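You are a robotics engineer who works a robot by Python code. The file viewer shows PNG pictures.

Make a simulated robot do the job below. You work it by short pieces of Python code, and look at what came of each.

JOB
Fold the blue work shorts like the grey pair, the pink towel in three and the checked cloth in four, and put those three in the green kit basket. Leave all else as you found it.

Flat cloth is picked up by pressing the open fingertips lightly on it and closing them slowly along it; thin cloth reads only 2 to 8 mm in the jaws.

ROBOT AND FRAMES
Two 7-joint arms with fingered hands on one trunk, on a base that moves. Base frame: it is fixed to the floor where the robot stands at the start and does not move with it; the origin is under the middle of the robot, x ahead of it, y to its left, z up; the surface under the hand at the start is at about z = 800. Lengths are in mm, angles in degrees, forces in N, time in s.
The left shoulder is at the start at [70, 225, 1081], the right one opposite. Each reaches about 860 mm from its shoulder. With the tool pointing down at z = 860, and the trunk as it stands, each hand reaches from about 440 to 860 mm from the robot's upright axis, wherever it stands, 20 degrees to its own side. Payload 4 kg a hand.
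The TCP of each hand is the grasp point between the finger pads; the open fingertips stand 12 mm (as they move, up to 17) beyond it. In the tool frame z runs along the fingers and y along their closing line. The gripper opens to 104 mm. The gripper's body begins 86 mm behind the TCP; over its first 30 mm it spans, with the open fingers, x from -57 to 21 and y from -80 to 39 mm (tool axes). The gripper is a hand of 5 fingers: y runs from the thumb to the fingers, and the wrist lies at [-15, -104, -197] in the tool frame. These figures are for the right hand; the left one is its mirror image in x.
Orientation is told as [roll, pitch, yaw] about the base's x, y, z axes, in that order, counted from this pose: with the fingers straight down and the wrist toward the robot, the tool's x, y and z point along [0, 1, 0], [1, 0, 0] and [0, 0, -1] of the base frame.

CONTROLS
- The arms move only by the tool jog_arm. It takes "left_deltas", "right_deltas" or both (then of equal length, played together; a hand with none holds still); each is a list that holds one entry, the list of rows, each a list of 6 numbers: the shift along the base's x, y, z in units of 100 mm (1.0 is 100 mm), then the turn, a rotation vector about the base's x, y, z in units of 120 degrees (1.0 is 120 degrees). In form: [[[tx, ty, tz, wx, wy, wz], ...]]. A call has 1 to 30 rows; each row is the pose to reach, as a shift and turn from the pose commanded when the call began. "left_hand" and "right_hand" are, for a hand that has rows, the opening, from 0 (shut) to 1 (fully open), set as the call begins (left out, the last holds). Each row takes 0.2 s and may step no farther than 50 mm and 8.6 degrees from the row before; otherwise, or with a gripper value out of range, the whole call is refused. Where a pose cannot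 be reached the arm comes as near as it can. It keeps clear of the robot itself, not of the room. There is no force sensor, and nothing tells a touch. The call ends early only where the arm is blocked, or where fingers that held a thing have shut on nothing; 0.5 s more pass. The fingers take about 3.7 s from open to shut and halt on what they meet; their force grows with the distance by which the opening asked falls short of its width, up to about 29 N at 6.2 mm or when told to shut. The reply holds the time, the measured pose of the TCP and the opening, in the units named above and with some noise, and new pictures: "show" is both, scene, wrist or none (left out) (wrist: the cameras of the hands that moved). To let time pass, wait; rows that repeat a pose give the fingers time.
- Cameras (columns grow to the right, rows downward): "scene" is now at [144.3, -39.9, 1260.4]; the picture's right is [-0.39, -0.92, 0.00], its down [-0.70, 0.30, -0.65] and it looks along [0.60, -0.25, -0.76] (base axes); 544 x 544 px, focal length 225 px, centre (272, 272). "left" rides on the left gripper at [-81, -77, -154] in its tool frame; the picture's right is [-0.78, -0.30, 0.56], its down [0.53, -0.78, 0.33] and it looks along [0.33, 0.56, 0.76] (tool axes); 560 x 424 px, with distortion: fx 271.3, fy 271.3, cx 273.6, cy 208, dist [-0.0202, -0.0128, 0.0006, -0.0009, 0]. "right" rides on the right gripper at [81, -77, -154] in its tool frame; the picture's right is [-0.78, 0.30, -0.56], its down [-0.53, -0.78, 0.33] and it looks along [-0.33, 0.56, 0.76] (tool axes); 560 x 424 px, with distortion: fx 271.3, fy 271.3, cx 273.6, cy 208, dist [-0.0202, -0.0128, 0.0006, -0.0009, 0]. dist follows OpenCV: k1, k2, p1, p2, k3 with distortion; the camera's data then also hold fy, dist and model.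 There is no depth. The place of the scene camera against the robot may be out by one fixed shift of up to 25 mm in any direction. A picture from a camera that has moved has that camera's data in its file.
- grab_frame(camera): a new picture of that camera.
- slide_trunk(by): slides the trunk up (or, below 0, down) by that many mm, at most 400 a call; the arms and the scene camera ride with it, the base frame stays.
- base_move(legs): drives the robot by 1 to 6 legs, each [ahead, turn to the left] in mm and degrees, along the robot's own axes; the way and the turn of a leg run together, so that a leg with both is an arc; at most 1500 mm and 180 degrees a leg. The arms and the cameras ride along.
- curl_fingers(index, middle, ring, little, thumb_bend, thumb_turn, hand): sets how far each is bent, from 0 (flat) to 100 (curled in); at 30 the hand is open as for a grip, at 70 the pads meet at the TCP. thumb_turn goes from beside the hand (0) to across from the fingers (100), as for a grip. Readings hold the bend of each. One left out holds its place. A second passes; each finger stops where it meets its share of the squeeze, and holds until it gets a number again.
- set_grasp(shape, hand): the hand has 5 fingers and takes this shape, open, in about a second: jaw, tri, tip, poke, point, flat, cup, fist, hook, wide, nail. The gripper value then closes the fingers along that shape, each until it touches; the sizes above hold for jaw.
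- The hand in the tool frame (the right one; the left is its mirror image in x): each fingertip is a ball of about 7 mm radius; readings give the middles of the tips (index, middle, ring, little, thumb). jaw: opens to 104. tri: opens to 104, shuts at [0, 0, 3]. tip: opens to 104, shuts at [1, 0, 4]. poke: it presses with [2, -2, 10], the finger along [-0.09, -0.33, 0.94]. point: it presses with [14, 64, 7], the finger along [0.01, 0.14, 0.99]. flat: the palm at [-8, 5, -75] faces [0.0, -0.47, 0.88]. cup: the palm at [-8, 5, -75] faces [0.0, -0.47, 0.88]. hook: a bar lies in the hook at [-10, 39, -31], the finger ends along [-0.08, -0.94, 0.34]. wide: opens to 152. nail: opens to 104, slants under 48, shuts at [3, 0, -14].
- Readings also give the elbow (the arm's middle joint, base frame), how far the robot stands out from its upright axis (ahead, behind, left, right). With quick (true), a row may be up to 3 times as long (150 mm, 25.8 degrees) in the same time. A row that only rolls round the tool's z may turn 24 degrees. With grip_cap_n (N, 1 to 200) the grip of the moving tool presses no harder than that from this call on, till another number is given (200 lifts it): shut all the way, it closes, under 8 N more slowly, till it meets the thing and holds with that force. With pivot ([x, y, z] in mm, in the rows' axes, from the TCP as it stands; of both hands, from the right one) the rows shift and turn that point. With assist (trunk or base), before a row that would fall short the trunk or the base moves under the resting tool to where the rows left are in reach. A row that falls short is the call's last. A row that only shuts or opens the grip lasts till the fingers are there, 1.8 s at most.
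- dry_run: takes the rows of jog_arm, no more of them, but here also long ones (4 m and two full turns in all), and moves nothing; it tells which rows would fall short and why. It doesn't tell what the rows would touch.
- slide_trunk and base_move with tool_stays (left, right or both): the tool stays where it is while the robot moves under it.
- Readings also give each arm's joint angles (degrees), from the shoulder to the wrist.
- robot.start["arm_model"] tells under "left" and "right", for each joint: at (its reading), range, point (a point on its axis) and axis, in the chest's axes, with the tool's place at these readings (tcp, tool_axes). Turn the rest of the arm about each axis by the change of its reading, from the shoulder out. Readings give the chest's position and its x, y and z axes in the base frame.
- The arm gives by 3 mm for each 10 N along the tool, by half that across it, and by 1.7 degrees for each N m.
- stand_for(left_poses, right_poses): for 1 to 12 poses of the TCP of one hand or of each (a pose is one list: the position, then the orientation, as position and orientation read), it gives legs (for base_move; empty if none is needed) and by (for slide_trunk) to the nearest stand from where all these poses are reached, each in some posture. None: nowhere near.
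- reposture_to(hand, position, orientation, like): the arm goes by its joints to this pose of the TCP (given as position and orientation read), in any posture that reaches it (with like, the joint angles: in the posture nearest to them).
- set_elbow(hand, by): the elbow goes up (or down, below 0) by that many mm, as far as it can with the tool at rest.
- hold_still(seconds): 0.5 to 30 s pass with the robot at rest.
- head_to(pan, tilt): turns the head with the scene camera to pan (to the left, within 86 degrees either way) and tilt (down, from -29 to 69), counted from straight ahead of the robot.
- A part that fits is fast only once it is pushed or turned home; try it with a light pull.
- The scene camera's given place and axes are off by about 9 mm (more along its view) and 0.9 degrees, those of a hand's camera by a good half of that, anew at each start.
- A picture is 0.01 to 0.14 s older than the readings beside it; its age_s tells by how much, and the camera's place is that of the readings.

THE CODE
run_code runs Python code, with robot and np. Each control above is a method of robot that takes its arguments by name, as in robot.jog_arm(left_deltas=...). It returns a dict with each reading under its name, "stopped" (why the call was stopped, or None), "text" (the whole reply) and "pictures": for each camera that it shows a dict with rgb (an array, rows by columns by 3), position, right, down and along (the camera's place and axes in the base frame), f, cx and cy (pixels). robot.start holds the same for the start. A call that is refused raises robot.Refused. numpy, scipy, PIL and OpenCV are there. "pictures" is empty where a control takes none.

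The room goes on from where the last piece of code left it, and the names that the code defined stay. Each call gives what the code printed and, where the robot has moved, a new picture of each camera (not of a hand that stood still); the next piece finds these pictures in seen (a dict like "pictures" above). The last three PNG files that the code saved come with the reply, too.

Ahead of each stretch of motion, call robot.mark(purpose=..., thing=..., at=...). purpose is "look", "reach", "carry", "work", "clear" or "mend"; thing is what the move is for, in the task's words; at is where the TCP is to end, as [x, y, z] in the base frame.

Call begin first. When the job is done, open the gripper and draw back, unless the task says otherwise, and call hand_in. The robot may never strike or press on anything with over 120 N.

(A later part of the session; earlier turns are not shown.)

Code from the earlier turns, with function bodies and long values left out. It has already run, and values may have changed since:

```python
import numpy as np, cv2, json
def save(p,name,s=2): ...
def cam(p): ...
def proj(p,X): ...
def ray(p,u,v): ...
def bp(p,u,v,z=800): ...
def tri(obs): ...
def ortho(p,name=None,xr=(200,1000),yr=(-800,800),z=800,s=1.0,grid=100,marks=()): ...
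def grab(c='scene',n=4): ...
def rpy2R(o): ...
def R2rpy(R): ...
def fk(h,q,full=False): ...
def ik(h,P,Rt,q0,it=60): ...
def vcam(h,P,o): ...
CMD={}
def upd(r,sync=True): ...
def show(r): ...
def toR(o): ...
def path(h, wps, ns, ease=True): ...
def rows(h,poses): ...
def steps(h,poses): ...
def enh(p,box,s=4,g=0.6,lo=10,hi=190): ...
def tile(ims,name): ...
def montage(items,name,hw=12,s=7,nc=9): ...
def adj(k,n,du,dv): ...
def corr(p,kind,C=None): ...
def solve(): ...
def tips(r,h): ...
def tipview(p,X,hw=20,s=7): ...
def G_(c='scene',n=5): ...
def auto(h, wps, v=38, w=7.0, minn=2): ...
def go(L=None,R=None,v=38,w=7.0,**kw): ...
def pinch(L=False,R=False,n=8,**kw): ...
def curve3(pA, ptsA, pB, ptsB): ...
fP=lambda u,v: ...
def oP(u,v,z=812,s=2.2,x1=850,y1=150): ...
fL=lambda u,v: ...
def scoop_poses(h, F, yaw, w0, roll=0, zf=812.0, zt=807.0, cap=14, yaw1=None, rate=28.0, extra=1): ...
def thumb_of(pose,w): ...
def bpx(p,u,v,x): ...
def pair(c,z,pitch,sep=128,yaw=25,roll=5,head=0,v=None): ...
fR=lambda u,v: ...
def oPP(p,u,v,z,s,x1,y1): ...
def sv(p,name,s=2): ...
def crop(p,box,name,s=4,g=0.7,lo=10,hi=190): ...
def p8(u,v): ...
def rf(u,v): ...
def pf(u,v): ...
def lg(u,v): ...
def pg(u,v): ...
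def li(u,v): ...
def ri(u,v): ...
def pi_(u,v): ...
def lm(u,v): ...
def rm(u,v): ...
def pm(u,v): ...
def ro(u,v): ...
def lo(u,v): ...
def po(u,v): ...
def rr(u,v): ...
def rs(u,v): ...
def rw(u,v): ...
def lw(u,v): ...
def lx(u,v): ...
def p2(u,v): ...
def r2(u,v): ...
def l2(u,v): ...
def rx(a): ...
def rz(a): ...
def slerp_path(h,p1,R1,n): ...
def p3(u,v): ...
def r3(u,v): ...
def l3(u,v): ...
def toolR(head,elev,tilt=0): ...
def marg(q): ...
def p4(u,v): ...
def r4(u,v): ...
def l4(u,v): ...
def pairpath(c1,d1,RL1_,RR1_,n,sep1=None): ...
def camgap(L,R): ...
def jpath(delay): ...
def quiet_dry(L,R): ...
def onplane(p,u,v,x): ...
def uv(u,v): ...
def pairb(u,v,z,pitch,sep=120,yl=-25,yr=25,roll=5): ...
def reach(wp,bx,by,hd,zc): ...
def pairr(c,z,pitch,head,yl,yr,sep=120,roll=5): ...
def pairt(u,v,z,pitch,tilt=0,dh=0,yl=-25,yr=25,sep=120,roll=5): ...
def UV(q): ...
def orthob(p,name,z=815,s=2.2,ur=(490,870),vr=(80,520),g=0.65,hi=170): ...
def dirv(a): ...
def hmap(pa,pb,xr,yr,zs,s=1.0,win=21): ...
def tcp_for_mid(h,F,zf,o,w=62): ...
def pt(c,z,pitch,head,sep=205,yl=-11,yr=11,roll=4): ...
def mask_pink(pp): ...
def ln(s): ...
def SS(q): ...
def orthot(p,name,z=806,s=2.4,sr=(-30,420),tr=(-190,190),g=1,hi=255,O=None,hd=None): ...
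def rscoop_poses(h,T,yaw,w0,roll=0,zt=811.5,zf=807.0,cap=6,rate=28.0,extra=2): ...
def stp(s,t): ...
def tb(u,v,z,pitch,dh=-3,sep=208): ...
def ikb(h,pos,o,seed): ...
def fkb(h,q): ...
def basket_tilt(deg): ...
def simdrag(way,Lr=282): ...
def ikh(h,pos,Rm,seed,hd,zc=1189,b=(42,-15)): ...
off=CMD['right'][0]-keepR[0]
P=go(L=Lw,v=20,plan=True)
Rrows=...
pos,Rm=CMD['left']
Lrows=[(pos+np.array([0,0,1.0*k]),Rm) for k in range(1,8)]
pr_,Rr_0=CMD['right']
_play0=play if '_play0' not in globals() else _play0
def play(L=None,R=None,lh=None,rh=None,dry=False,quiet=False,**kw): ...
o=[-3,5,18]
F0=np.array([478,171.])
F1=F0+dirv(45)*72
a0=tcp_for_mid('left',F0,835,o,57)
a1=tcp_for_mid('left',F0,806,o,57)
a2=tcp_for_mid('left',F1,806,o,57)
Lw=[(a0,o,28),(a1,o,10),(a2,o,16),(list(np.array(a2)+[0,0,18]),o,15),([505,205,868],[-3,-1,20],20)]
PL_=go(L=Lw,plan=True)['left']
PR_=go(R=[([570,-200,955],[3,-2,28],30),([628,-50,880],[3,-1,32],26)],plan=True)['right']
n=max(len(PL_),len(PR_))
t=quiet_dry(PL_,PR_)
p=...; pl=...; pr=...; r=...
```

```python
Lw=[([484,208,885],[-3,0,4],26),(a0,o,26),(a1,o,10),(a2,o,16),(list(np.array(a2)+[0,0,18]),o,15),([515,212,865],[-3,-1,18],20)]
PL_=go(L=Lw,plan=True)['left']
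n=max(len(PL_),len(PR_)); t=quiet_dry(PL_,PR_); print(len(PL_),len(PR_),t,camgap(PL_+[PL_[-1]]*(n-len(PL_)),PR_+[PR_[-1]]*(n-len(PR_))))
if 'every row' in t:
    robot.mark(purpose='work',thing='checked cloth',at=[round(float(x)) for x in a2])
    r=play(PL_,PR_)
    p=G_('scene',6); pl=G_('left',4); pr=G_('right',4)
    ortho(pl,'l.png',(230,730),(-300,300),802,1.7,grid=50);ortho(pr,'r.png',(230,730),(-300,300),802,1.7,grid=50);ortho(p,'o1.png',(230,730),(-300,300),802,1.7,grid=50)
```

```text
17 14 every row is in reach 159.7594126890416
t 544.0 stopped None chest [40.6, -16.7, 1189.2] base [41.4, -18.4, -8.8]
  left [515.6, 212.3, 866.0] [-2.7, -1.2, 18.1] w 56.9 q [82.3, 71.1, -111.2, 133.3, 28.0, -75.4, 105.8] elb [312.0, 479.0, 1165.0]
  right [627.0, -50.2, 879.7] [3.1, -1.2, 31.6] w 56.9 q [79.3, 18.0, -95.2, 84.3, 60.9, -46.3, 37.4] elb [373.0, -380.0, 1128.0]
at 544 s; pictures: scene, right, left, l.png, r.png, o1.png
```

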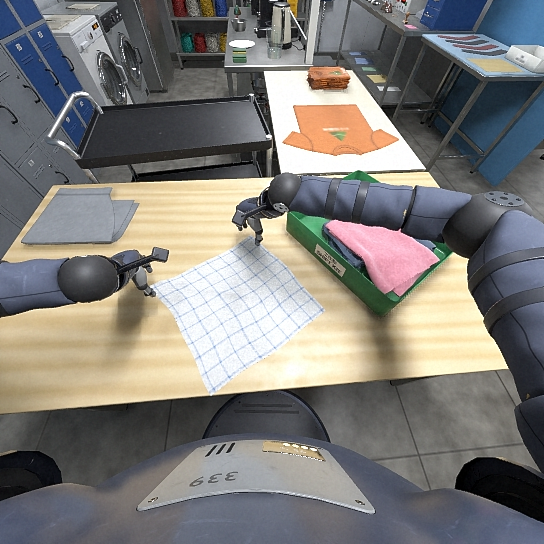

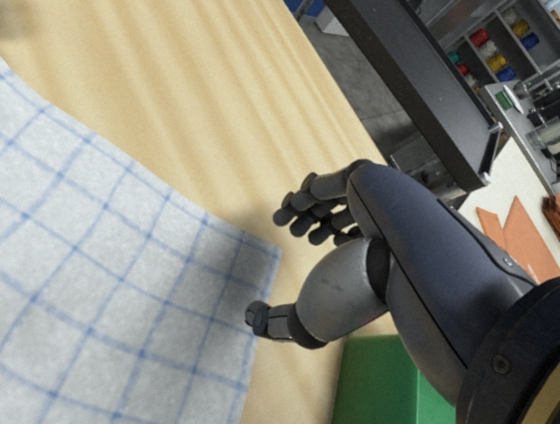

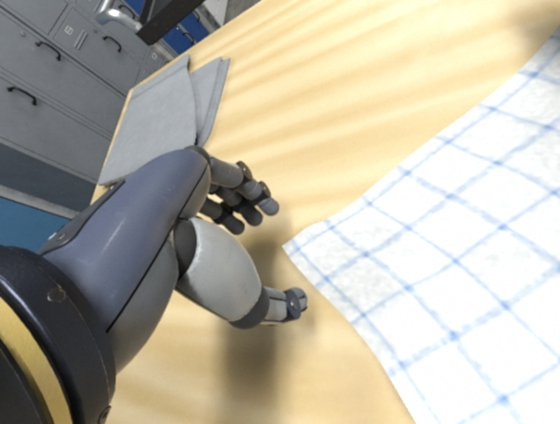

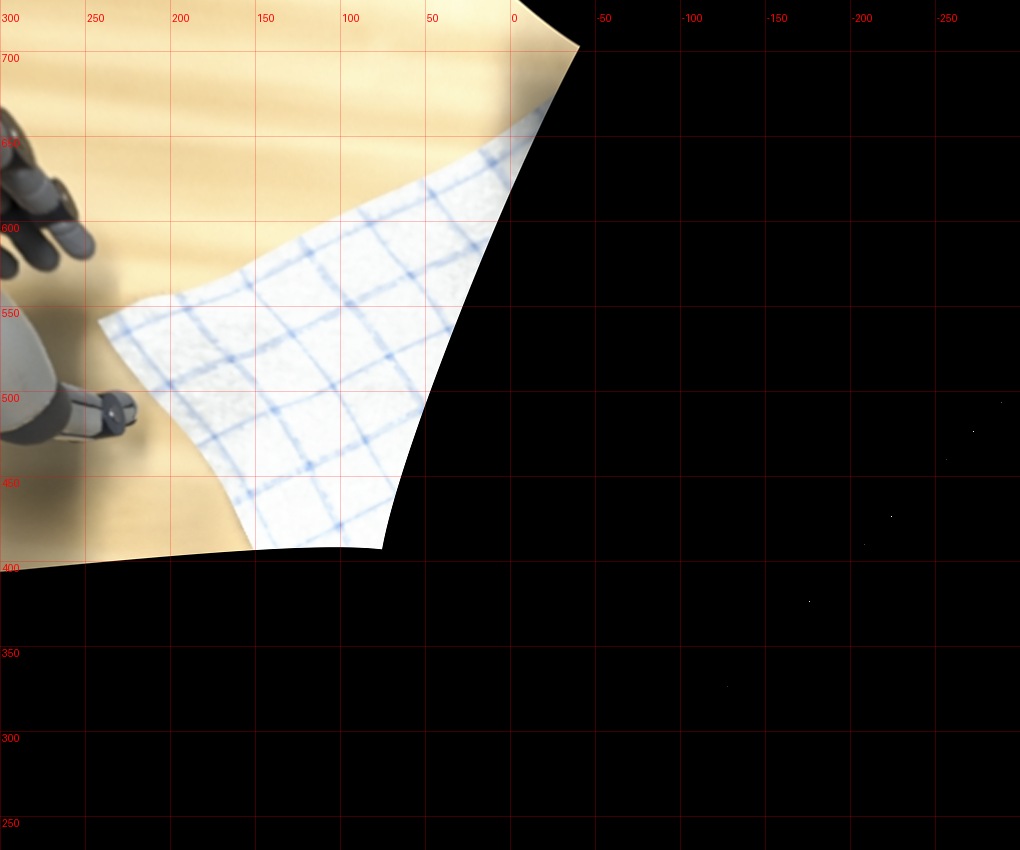

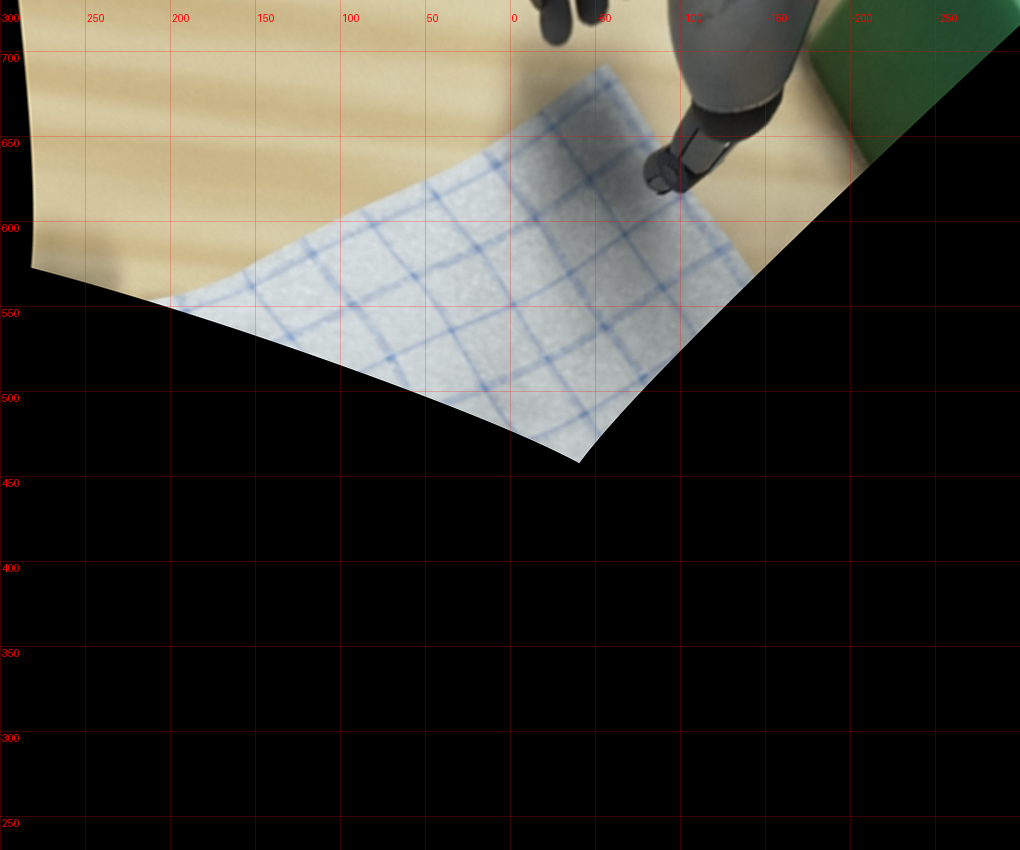

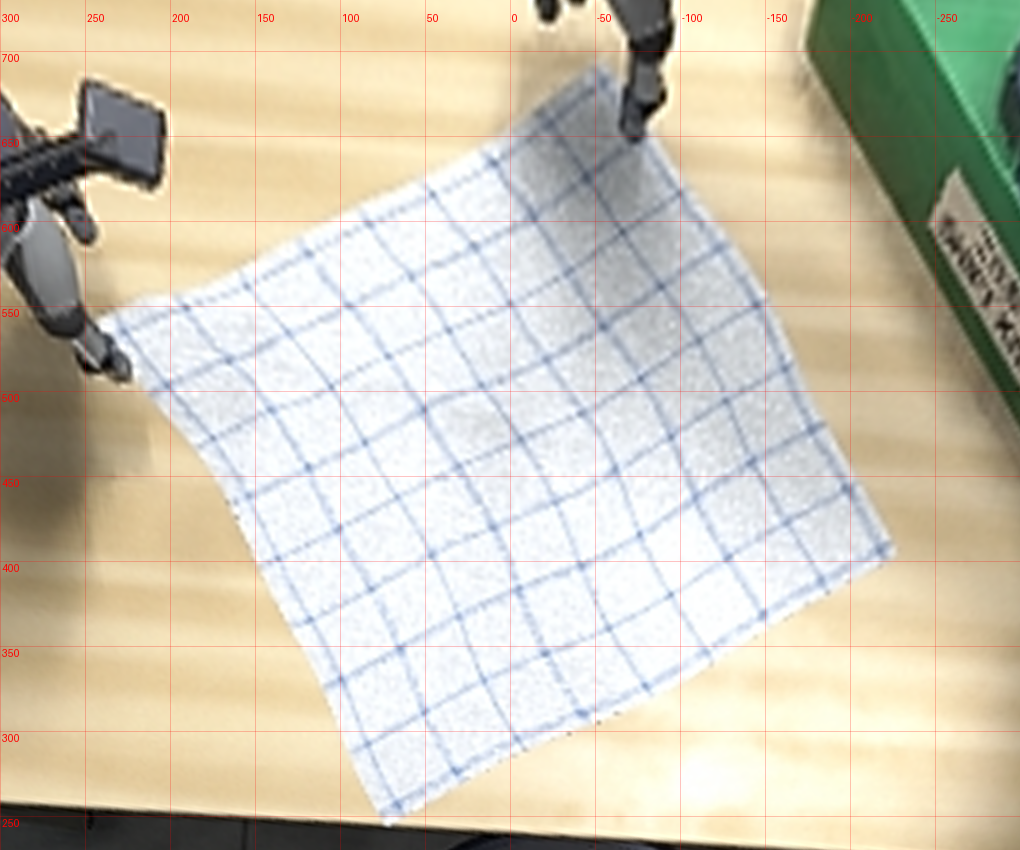

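```python
gl=np.array([547.5,206.5])-dirv(29)*33; gr=np.array([668.8,-35.8])-dirv(35)*33
oL=[-3,-1.5,29]; oR=[3,-1.5,35]
Lw=[([*gl,830],oL,20),([*gl,809],oL,7)]; Rw=[([*gr,830],oR,20),([*gr,809],oR,7)]
P=go(L=Lw,R=Rw,plan=True); t=quiet_dry(P['left'],P['right']); print(gl,gr,np.linalg.norm(gl-gr),t,camgap(P['left'],P['right']))
if 'every row' in t:
    robot.mark(purpose='reach',thing='checked cloth',at=[round(gl[0]),round(gl[1]),809])
    r=play(P['left'],P['right'],lh=0.51,rh=0.51)
    r=pinch(True,True,n=10)
    pl=G_('left',3); pr=G_('right',3)
    crop(pl,(200,170,400,350),'l.png',4,g=0.9,lo=10,hi=255); crop(pr,(160,170,360,350),'r.png',4,g=0.9,lo=10,hi=220)
```

```text
[518.63754966 190.50128253] [641.76798254 -54.7280224 ] 274.4057497519302 every row is in reach 138.61801862244468
t 545.6 stopped None chest [39.4, -17.0, 1189.1] base [41.4, -18.4, -8.8]
  left [518.2, 190.0, 812.6] [-3.1, -1.4, 29.2] w 52.6 q [73.6, 59.4, -110.7, 126.1, 24.5, -83.5, 122.4] elb [359.0, 439.0, 1130.0]
  right [641.1, -54.6, 812.4] [2.7, -1.5, 34.9] w 52.6 q [73.5, 14.9, -98.0, 73.8, 62.7, -37.4, 27.9] elb [371.0, -362.0, 1095.0]
t 549.9 stopped None chest [39.2, -16.9, 1188.9] base [41.4, -18.4, -8.8]
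  left [518.6, 190.0, 813.4] [-3.1, -1.7, 29.1] w 0.0 q [73.6, 59.3, -110.7, 126.3, 24.2, -83.8, 122.5] elb [359.0, 439.0, 1130.0]
  right [640.5, -53.6, 812.0] [2.7, -1.8, 34.9] w 0.0 q [73.4, 14.9, -98.0, 73.9, 62.3, -37.1, 28.1] elb [371.0, -362.0, 1094.0]
left [[-7.0, 3.5, 5.8], [7.8, 3.1, 3.9], [26.9, 0.4, -0.8], [41.9, 1.9, -12.2], [-1.1, -8.7, 2.1]]
right [[5.3, 2.6, 3.7], [-11.4, -1.2, 2.8], [-28.5, 0.3, 1.4], [-42.9, 1.0, -12.0], [0.0, -8.9, 2.4]]
at 550 s; pictures: scene, right, left, l.png, r.png
```

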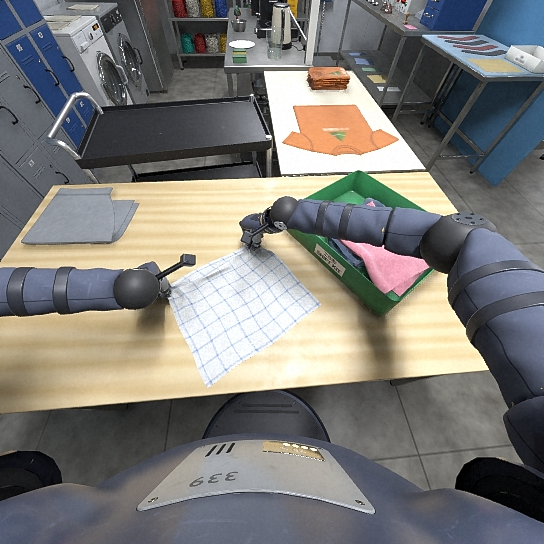

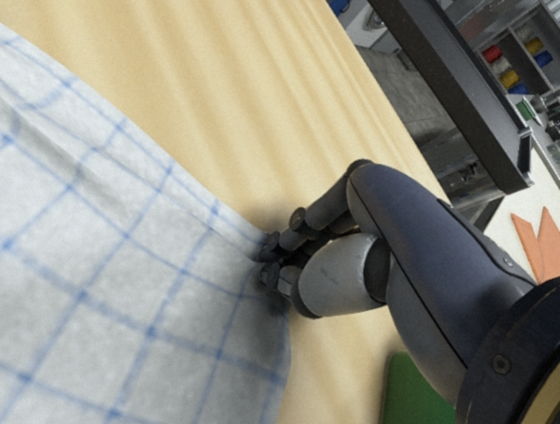

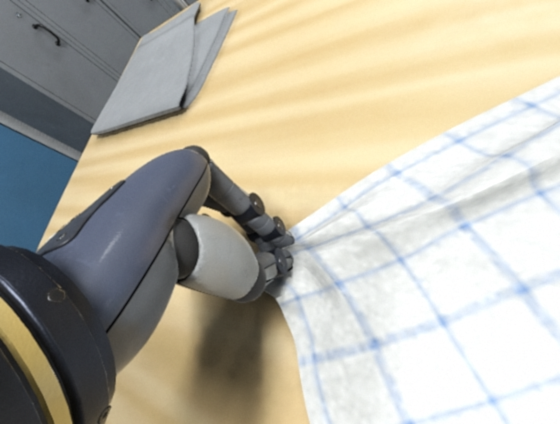

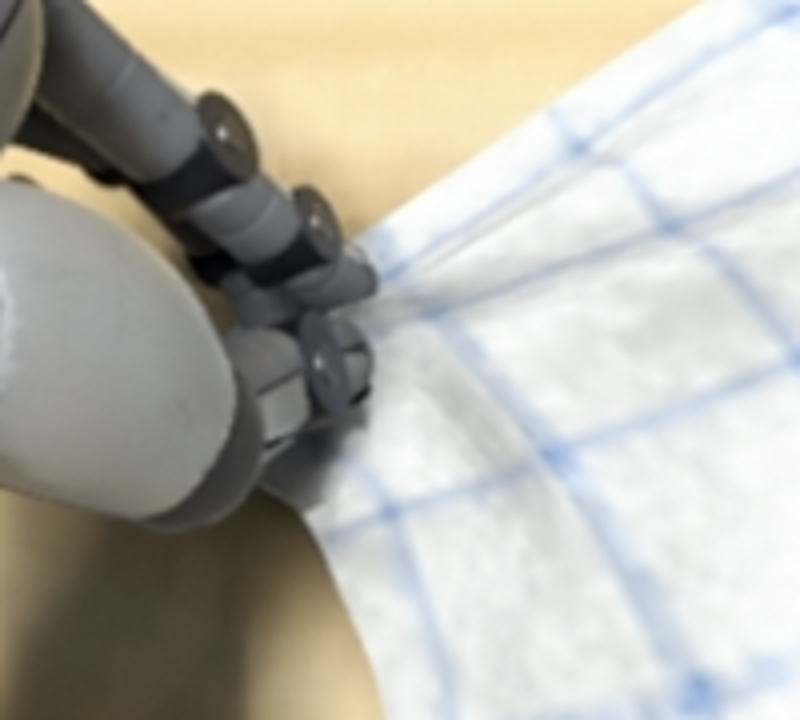

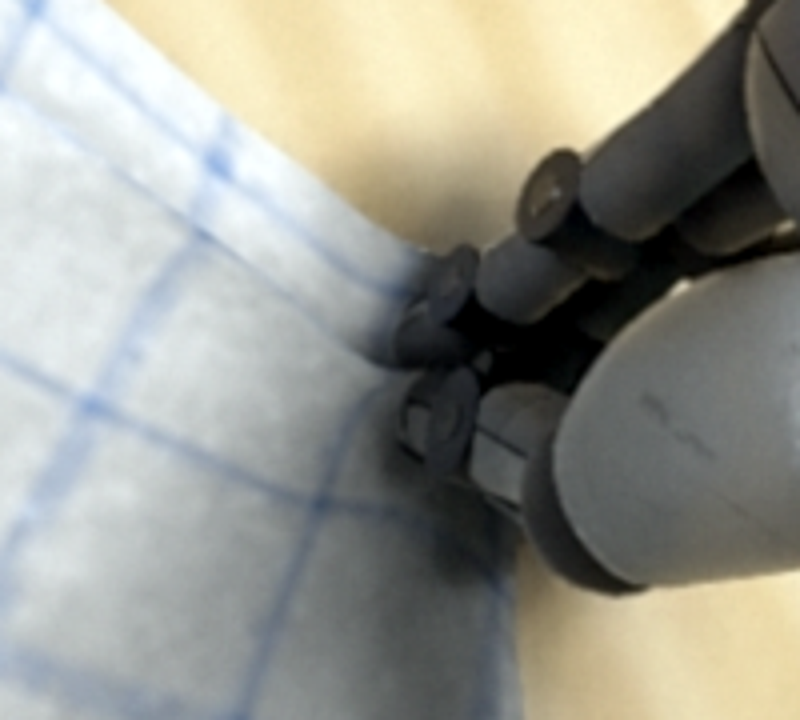

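```python
HC=26.6; cC=(gl+gr)/2
def pc(s,z,pitch,dh=0,t=0,sep=276): return pairr(cC+dirv(HC)*s+dirv(HC+90)*t,z,pitch,HC+dh,2.4,8.4,sep,3)
w=[pc(15,818,-4),pc(130,840,-20)]
P=go(L=[a for a,b in w],R=[b for a,b in w],v=18,w=4,plan=True); t=quiet_dry(P['left'],P['right']); print(t,camgap(P['left'],P['right']))
if 'every row' in t:
    robot.mark(purpose='work',thing='checked cloth',at=[round(float(x)) for x in w[-1][0][0]])
    r=play(P['left'],P['right']); print(r['left_fingertips'],r['right_fingertips'])
    p=G_('scene',6); pl=G_('left',3); pr=G_('right',3)
    orthot(p,'s.png',z=802,s=2,sr=(-220,200),tr=(-230,230),O=cC,hd=HC)
```

```text
every row is in reach 139.4349840889886
t 552.2 stopped None chest [40.7, -16.5, 1188.5] base [41.4, -18.4, -8.8]
  left [635.3, 250.0, 840.4] [-2.9, -20.3, 29.1] w 0.0 q [77.8, 58.8, -113.6, 112.5, 10.6, -79.4, 120.0] elb [365.0, 437.0, 1141.0]
  right [757.3, 2.4, 839.6] [3.0, -19.8, 34.9] w 0.0 q [69.9, -0.7, -91.1, 42.4, 80.7, -17.9, -1.2] elb [385.0, -273.0, 1075.0]
[[-7.0, 3.5, 5.8], [6.6, 3.0, 4.8], [26.9, 0.4, -0.8], [41.9, 1.9, -12.2], [-1.1, -8.7, 2.1]] [[5.3, 2.6, 3.7], [-11.4, -1.2, 2.8], [-28.5, 0.3, 1.4], [-42.9, 1.0, -12.0], [0.0, -8.9, 2.4]]
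at 552 s; pictures: scene, right, left, s.png
```

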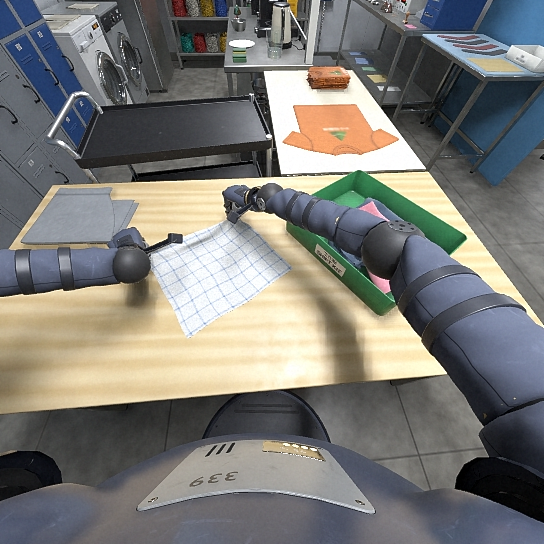

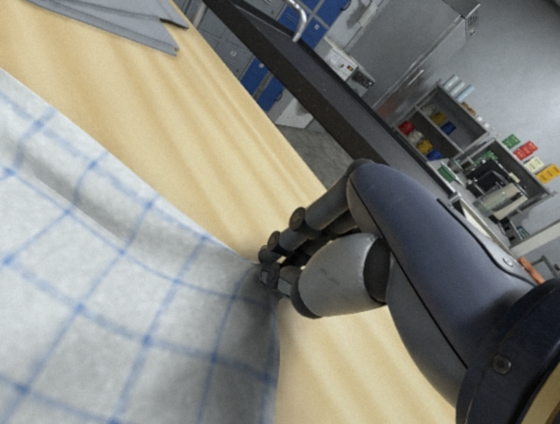

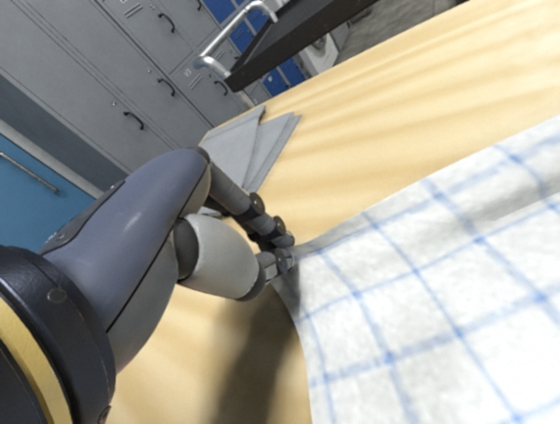

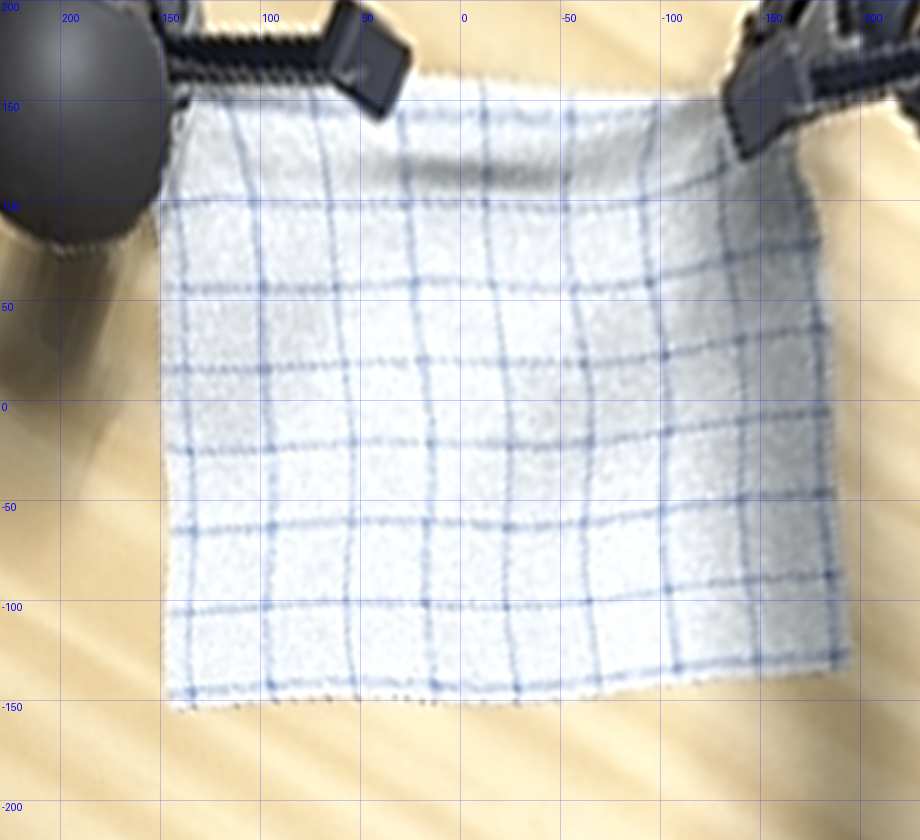

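```python
w=[pc(85,895,-22,1,-6),pc(12,903,-20,2.5,-15),pc(-55,868,-18,3.5,-22),pc(-88,830,-15,3.5,-24)]
P=go(L=[a for a,b in w],R=[b for a,b in w],v=20,w=4,plan=True); t=quiet_dry(P['left'],P['right']); print(t,camgap(P['left'],P['right']))
if 'every row' in t:
    robot.mark(purpose='work',thing='checked cloth',at=[round(float(x)) for x in w[-1][0][0]])
    r=play(P['left'],P['right']); print(r['left_fingertips'],r['right_fingertips'])
    p=G_('scene',6); pl=G_('left',3); pr=G_('right',3)
    orthot(p,'s.png',z=804,s=2,sr=(-220,120),tr=(-230,230),O=cC,hd=HC)
```

```text
every row is in reach 143.74855595207157
t 555.6 stopped None chest [40.6, -16.7, 1188.1] base [41.4, -18.4, -8.8]
  left [443.0, 126.5, 830.9] [-2.8, -15.1, 32.5] w 0.0 q [79.7, 31.0, -129.4, 135.1, 27.2, -115.0, 157.2] elb [449.0, 306.0, 1124.0]
  right [580.4, -112.6, 829.2] [2.9, -15.1, 38.3] w 0.0 q [63.9, 36.5, -90.6, 98.7, 41.5, -28.7, 35.0] elb [293.0, -466.0, 1066.0]
[[-7.0, 3.5, 5.8], [6.6, 3.0, 4.8], [26.9, 0.4, -0.8], [41.9, 1.9, -12.2], [-1.1, -8.7, 2.1]] [[5.3, 2.6, 3.7], [-11.4, -1.2, 2.8], [-28.5, 0.3, 1.4], [-42.9, 1.0, -12.0], [0.0, -8.9, 2.4]]
at 556 s; pictures: scene, right, left, s.png
```

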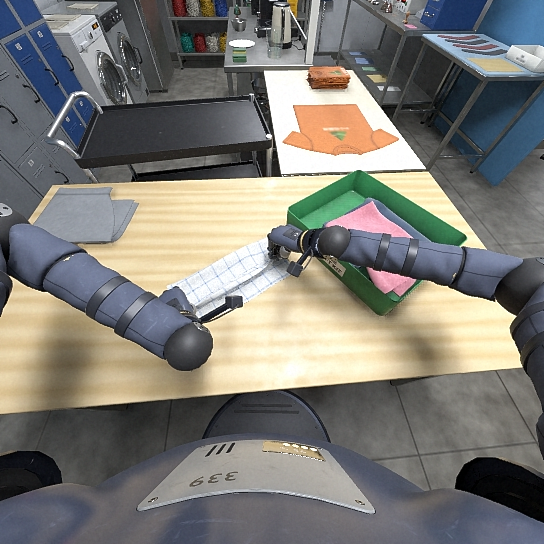

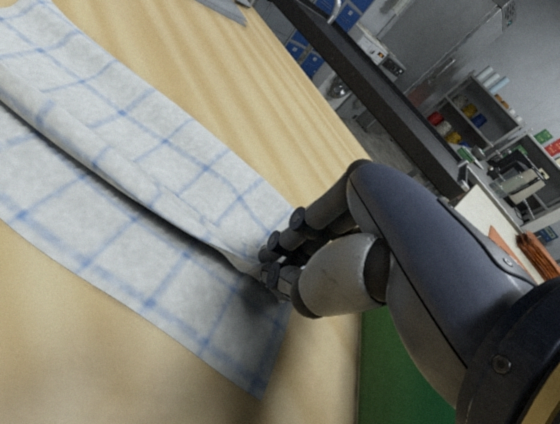

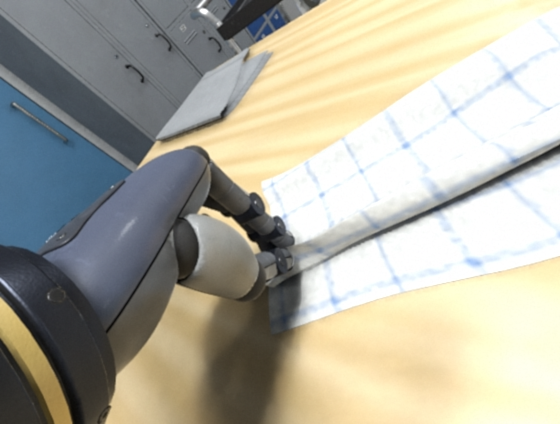

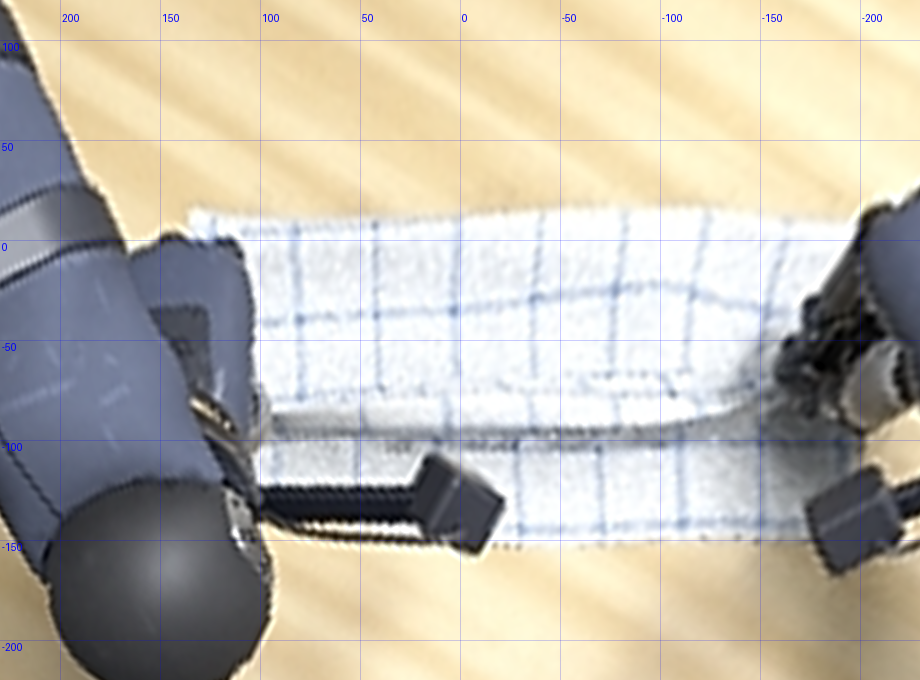

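```python
pL,RL_=CMD['left']; pR,RR_=CMD['right']
Lw=[(list(pL+[2,2,14]),[-3,-14,26]),(list(pL+[25,25,60]),[-3,-10,5])]; Rw=[(list(pR+[0,0,14]),[3,-14,36]),(list(pR+[5,10,60]),[3,-10,28])]
P=go(L=Lw,R=Rw,v=14,w=5,plan=True)
for h in P: P[h]=[CMD[h]]*4+P[h]
t=quiet_dry(P['left'],P['right']); print(t,camgap(P['left'],P['right']))
if 'every row' in t:
    robot.mark(purpose='clear',thing='checked cloth',at=[round(float(x)) for x in Lw[-1][0]])
    r=play(P['left'],P['right'],lh=0.55,rh=0.55)
    p=G_('scene',6); pl=G_('left',4); pr=G_('right',4)
    orthot(pl,'l.png',z=804,s=2,sr=(-220,120),tr=(-230,230),O=cC,hd=HC); orthot(pr,'r.png',z=804,s=2,sr=(-220,120),tr=(-230,230),O=cC,hd=HC)
```

```text
left hand would fall short: row 9, 10, 11 (row 9: joint 4 at its end (1 is at the shoulder); short by 8.0 mm a 143.74855595207157
at 556 s; pictures: scene
```

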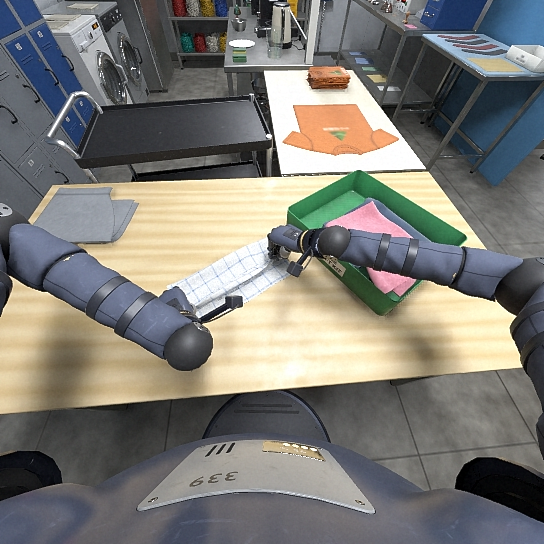

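```python
Lw=[(list(pL+[0,0,14]),[-3,-10,26]),(list(pL+[12,0,50]),[-3,0,10])]; Rw=[(list(pR+[0,0,14]),[3,-12,36]),(list(pR+[3,3,50]),[3,-6,28])]
P=go(L=Lw,R=Rw,v=14,w=5,plan=True)
for h in P: P[h]=[CMD[h]]*4+P[h]
t=quiet_dry(P['left'],P['right']); print(t,camgap(P['left'],P['right']))
if 'every row' in t:
    robot.mark(purpose='clear',thing='checked cloth',at=[round(float(x)) for x in Lw[-1][0]])
    r=play(P['left'],P['right'],lh=0.55,rh=0.55)
    p=G_('scene',6); pl=G_('left',4); pr=G_('right',4)
    orthot(pl,'l.png',z=804,s=2,sr=(-220,120),tr=(-230,230),O=cC,hd=HC); orthot(pr,'r.png',z=804,s=2,sr=(-220,120),tr=(-230,230),O=cC,hd=HC)
```

```text
every row is in reach 143.74855595207157
t 558.9 stopped None chest [40.8, -17.3, 1186.7] base [41.4, -18.4, -8.8]
  left [454.7, 126.1, 880.5] [-2.8, 0.0, 10.1] w 57.2 q [92.4, 55.0, -122.5, 143.5, 30.1, -85.1, 119.6] elb [385.0, 421.0, 1184.0]
  right [584.0, -110.5, 880.0] [2.9, -6.3, 27.7] w 56.9 q [71.6, 32.9, -88.6, 102.7, 45.7, -49.3, 45.9] elb [320.0, -452.0, 1096.0]
at 559 s; pictures: scene, right, left, l.png, r.png
```

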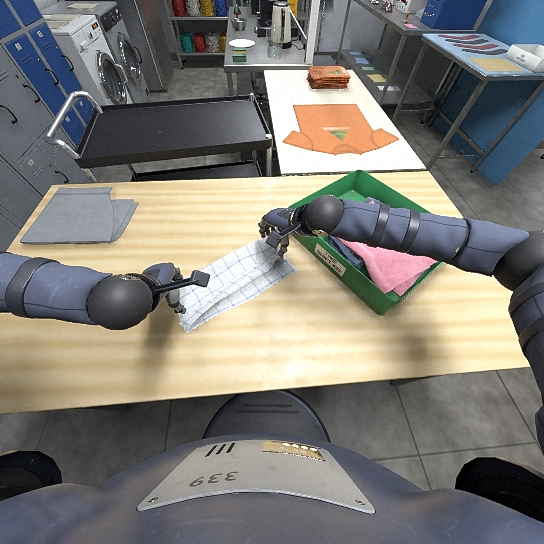

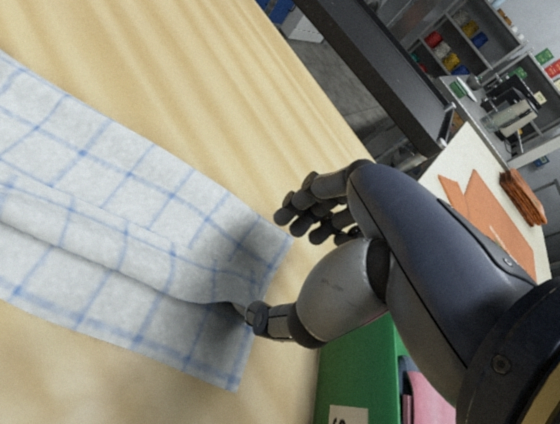

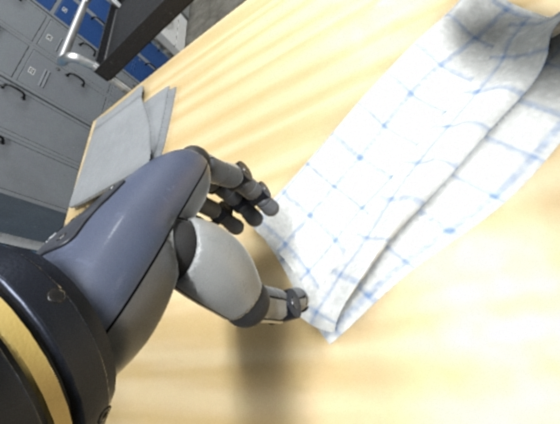

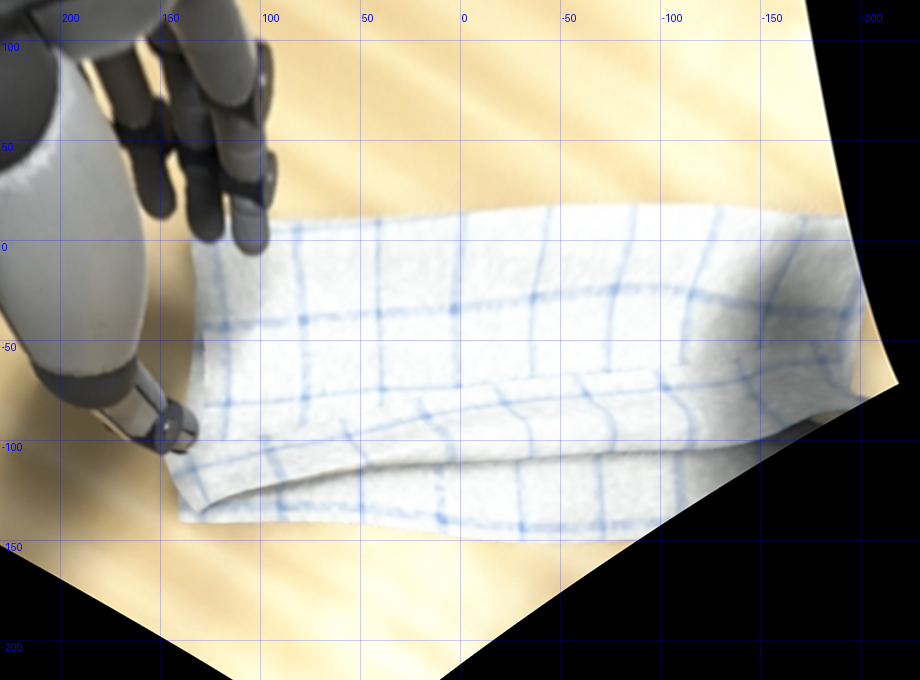

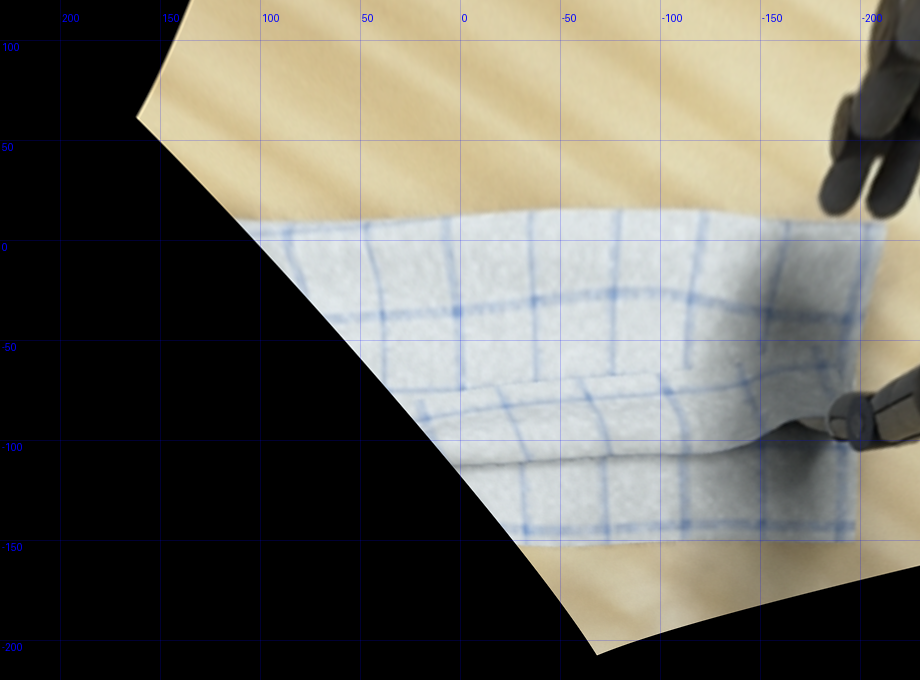

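```python
def sc(s,t): return cC+dirv(HC)*s+dirv(HC+90)*t
Z,Q=hmap(pl,pr,(480,640),(-150,60),np.arange(798,830,0.5),win=15)
for t_ in (-165,-130,-90,-50,-20):
    print(t_,[ (s_,float(Z[int(640-sc(s_,t_)[0]),int(60-sc(s_,t_)[1])])) for s_ in range(-50,-111,-10) if 480<sc(s_,t_)[0]<639 and -149<sc(s_,t_)[1]<59])
yl_,yr_=HC-22,HC+2
gl=sc(-91,42)+dirv(yl_)*23; gr=sc(-67,-163)+dirv(yr_)*23
oL=[-4,0,yl_]; oR=[4,0,yr_]
Lw=[([*gl,850],oL,20),([*gl,826],oL,12),([*gl,811.5],oL,6)]; Rw=[([*gr,850],oR,20),([*gr,826],oR,12),([*gr,811.5],oR,6)]
P=go(L=Lw,R=Rw,plan=True); t=quiet_dry(P['left'],P['right']); print(gl,gr,t,camgap(P['left'],P['right']),len(P['left']))
```

```text
-165 [(-50, 817.0), (-60, 798.0), (-70, 798.0), (-80, 811.0), (-90, 827.5), (-100, 827.5), (-110, 828.0)]
-130 [(-50, 800.5), (-60, 802.5), (-70, 804.0), (-80, 804.5), (-90, 805.0), (-100, 802.0), (-110, 801.0)]
-90 [(-50, 801.0), (-60, 801.0), (-70, 803.5), (-80, 804.5), (-90, 805.5), (-100, 813.5), (-110, 821.0)]
-50 [(-50, 801.0), (-60, 801.0), (-70, 802.0), (-80, 803.5), (-90, 798.0), (-100, 812.0), (-110, 827.5)]
-20 [(-50, 801.5), (-60, 801.5), (-70, 803.0), (-80, 803.5), (-90, 806.0), (-100, 811.0), (-110, 816.5)]
[502.95476306  66.53960628] [613.47277199 -96.85045669] every row is in reach 101.81112994813249 9
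at 559 s; pictures: scene
```

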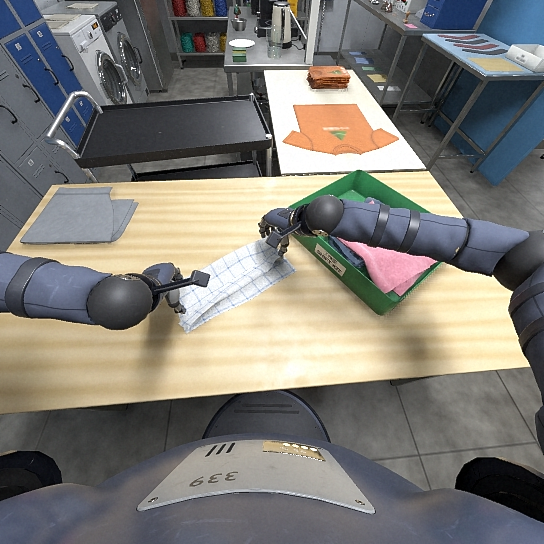

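```python
robot.mark(purpose='mend',thing='checked cloth',at=[round(gr[0]),round(gr[1]),812])
r=play(P['left'],P['right'],lh=0.29,rh=0.29)
pl=G_('left',2); pr=G_('right',2)
crop(pr,(130,190,350,400),'a.png',4,g=0.9,lo=10,hi=220)
r=play([CMD['left']]*13,[CMD['right']]*13,lh=1.0,rh=1.0)
Lw=[([*gl,826],oL,10),([*gl,875],oL,22)]; Rw=[([*gr,826],oR,10),([*gr,875],oR,22)]
r=go(L=Lw,R=Rw)
p=G_('scene',6); pl=G_('left',4); pr=G_('right',4)
orthot(pl,'l.png',z=804,s=2,sr=(-220,120),tr=(-260,200),O=cC,hd=HC); orthot(pr,'r.png',z=804,s=2,sr=(-220,120),tr=(-260,200),O=cC,hd=HC); orthot(p,'s.png',z=804,s=2,sr=(-220,120),tr=(-260,200),O=cC,hd=HC)
```

```text
t 560.9 stopped None chest [40.0, -16.8, 1187.8] base [41.5, -18.4, -8.8]
  left [503.0, 66.6, 813.4] [-3.9, -0.3, 4.5] w 29.9 q [83.4, 42.2, -121.4, 125.8, 24.8, -75.8, 119.1] elb [425.9, 362.0, 1148.0]
  right [613.1, -97.1, 813.4] [3.8, -0.1, 28.5] w 28.1 q [68.7, 23.7, -91.0, 84.9, 53.4, -45.0, 35.9] elb [343.0, -407.0, 1075.0]
t 564.6 stopped None chest [40.1, -16.8, 1187.7] base [41.4, -18.4, -8.8]
  left [502.8, 66.6, 812.8] [-3.8, -0.5, 4.5] w 96.5 q [83.2, 42.1, -121.5, 125.8, 24.5, -75.9, 119.2] elb [426.0, 362.0, 1147.0]
  right [612.9, -97.2, 812.5] [3.7, -0.3, 28.6] w 97.9 q [68.5, 23.8, -91.0, 85.0, 53.0, -44.8, 36.1] elb [342.0, -408.0, 1073.9]
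t 565.9 stopped None chest [40.5, -16.7, 1190.3] base [41.4, -18.4, -8.8]
  left [502.9, 67.0, 875.4] [-3.9, -0.2, 4.5] w 96.5 q [90.9, 44.8, -117.9, 131.7, 33.8, -78.8, 115.4] elb [422.0, 374.0, 1185.0]
  right [612.0, -97.0, 874.6] [3.8, 0.0, 28.5] w 98.6 q [74.6, 25.5, -89.7, 90.2, 58.0, -50.3, 36.8] elb [347.9, -418.0, 1109.0]
at 566 s; pictures: scene, right, left, l.png, r.png, s.png
```

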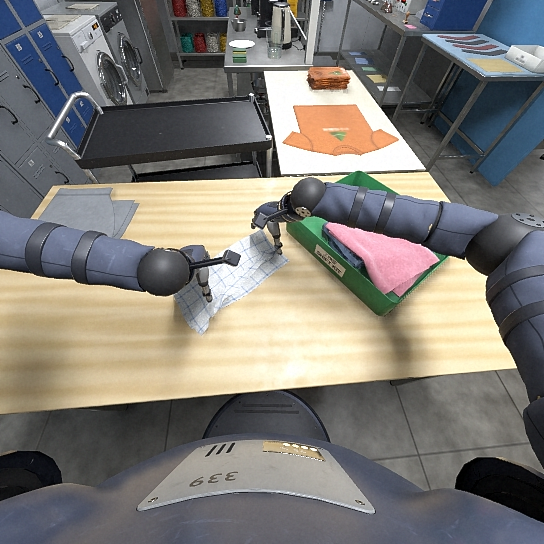

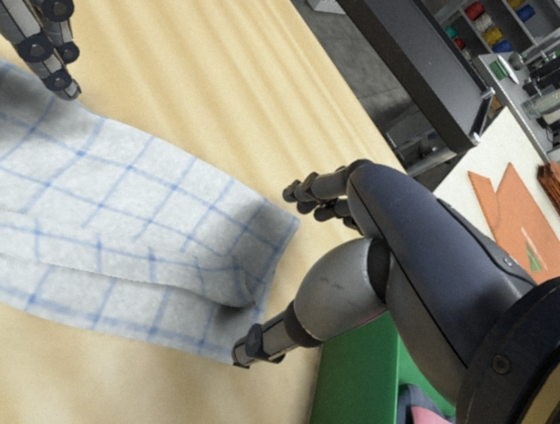

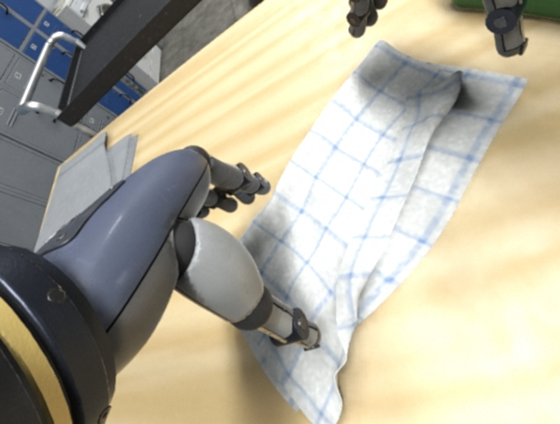

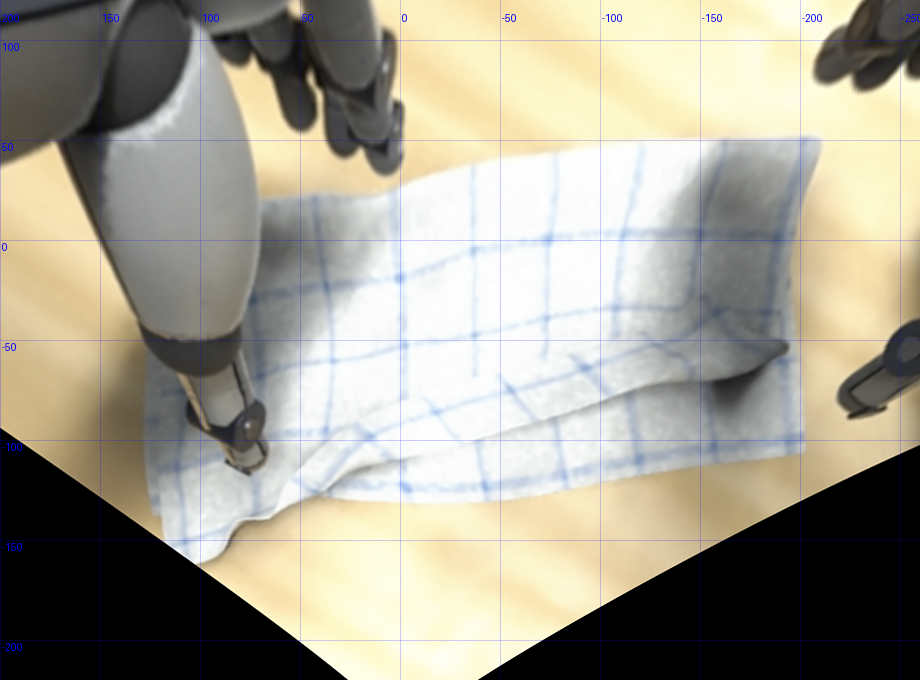

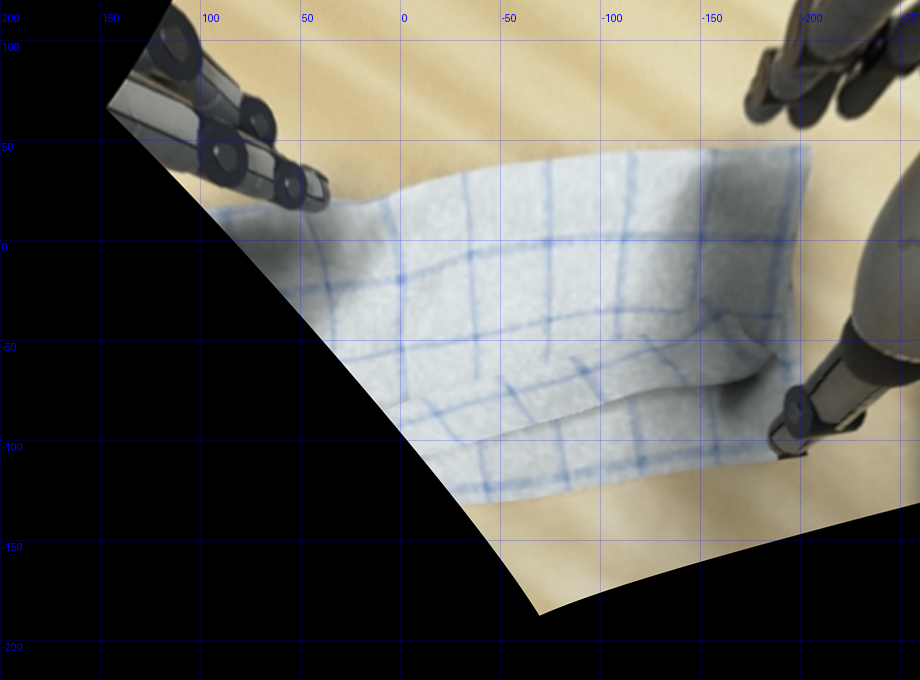

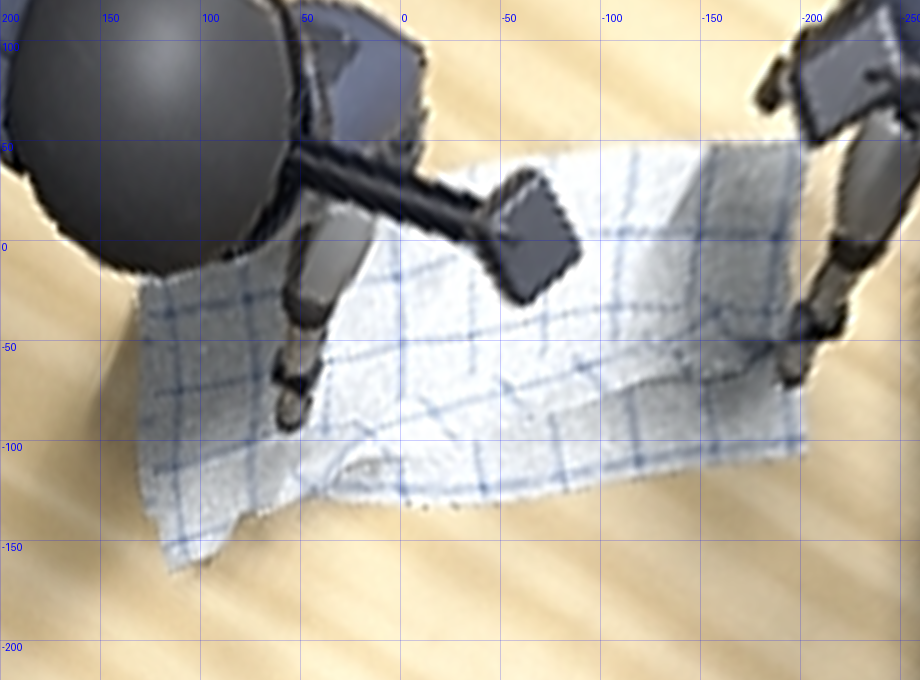

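```python
pl=G_('left',10); pr=G_('right',10); p=G_('scene',8)
crop(pr,(150,230,290,345),'r.png',7,g=1.3,lo=60,hi=210); crop(pl,(385,50,495,160),'l.png',8,g=1.6,lo=90,hi=255); crop(p,(235,235,295,290),'s.png',14,g=1.5,lo=60,hi=255)
```

```text
at 569 s; pictures: r.png, l.png, s.png
```

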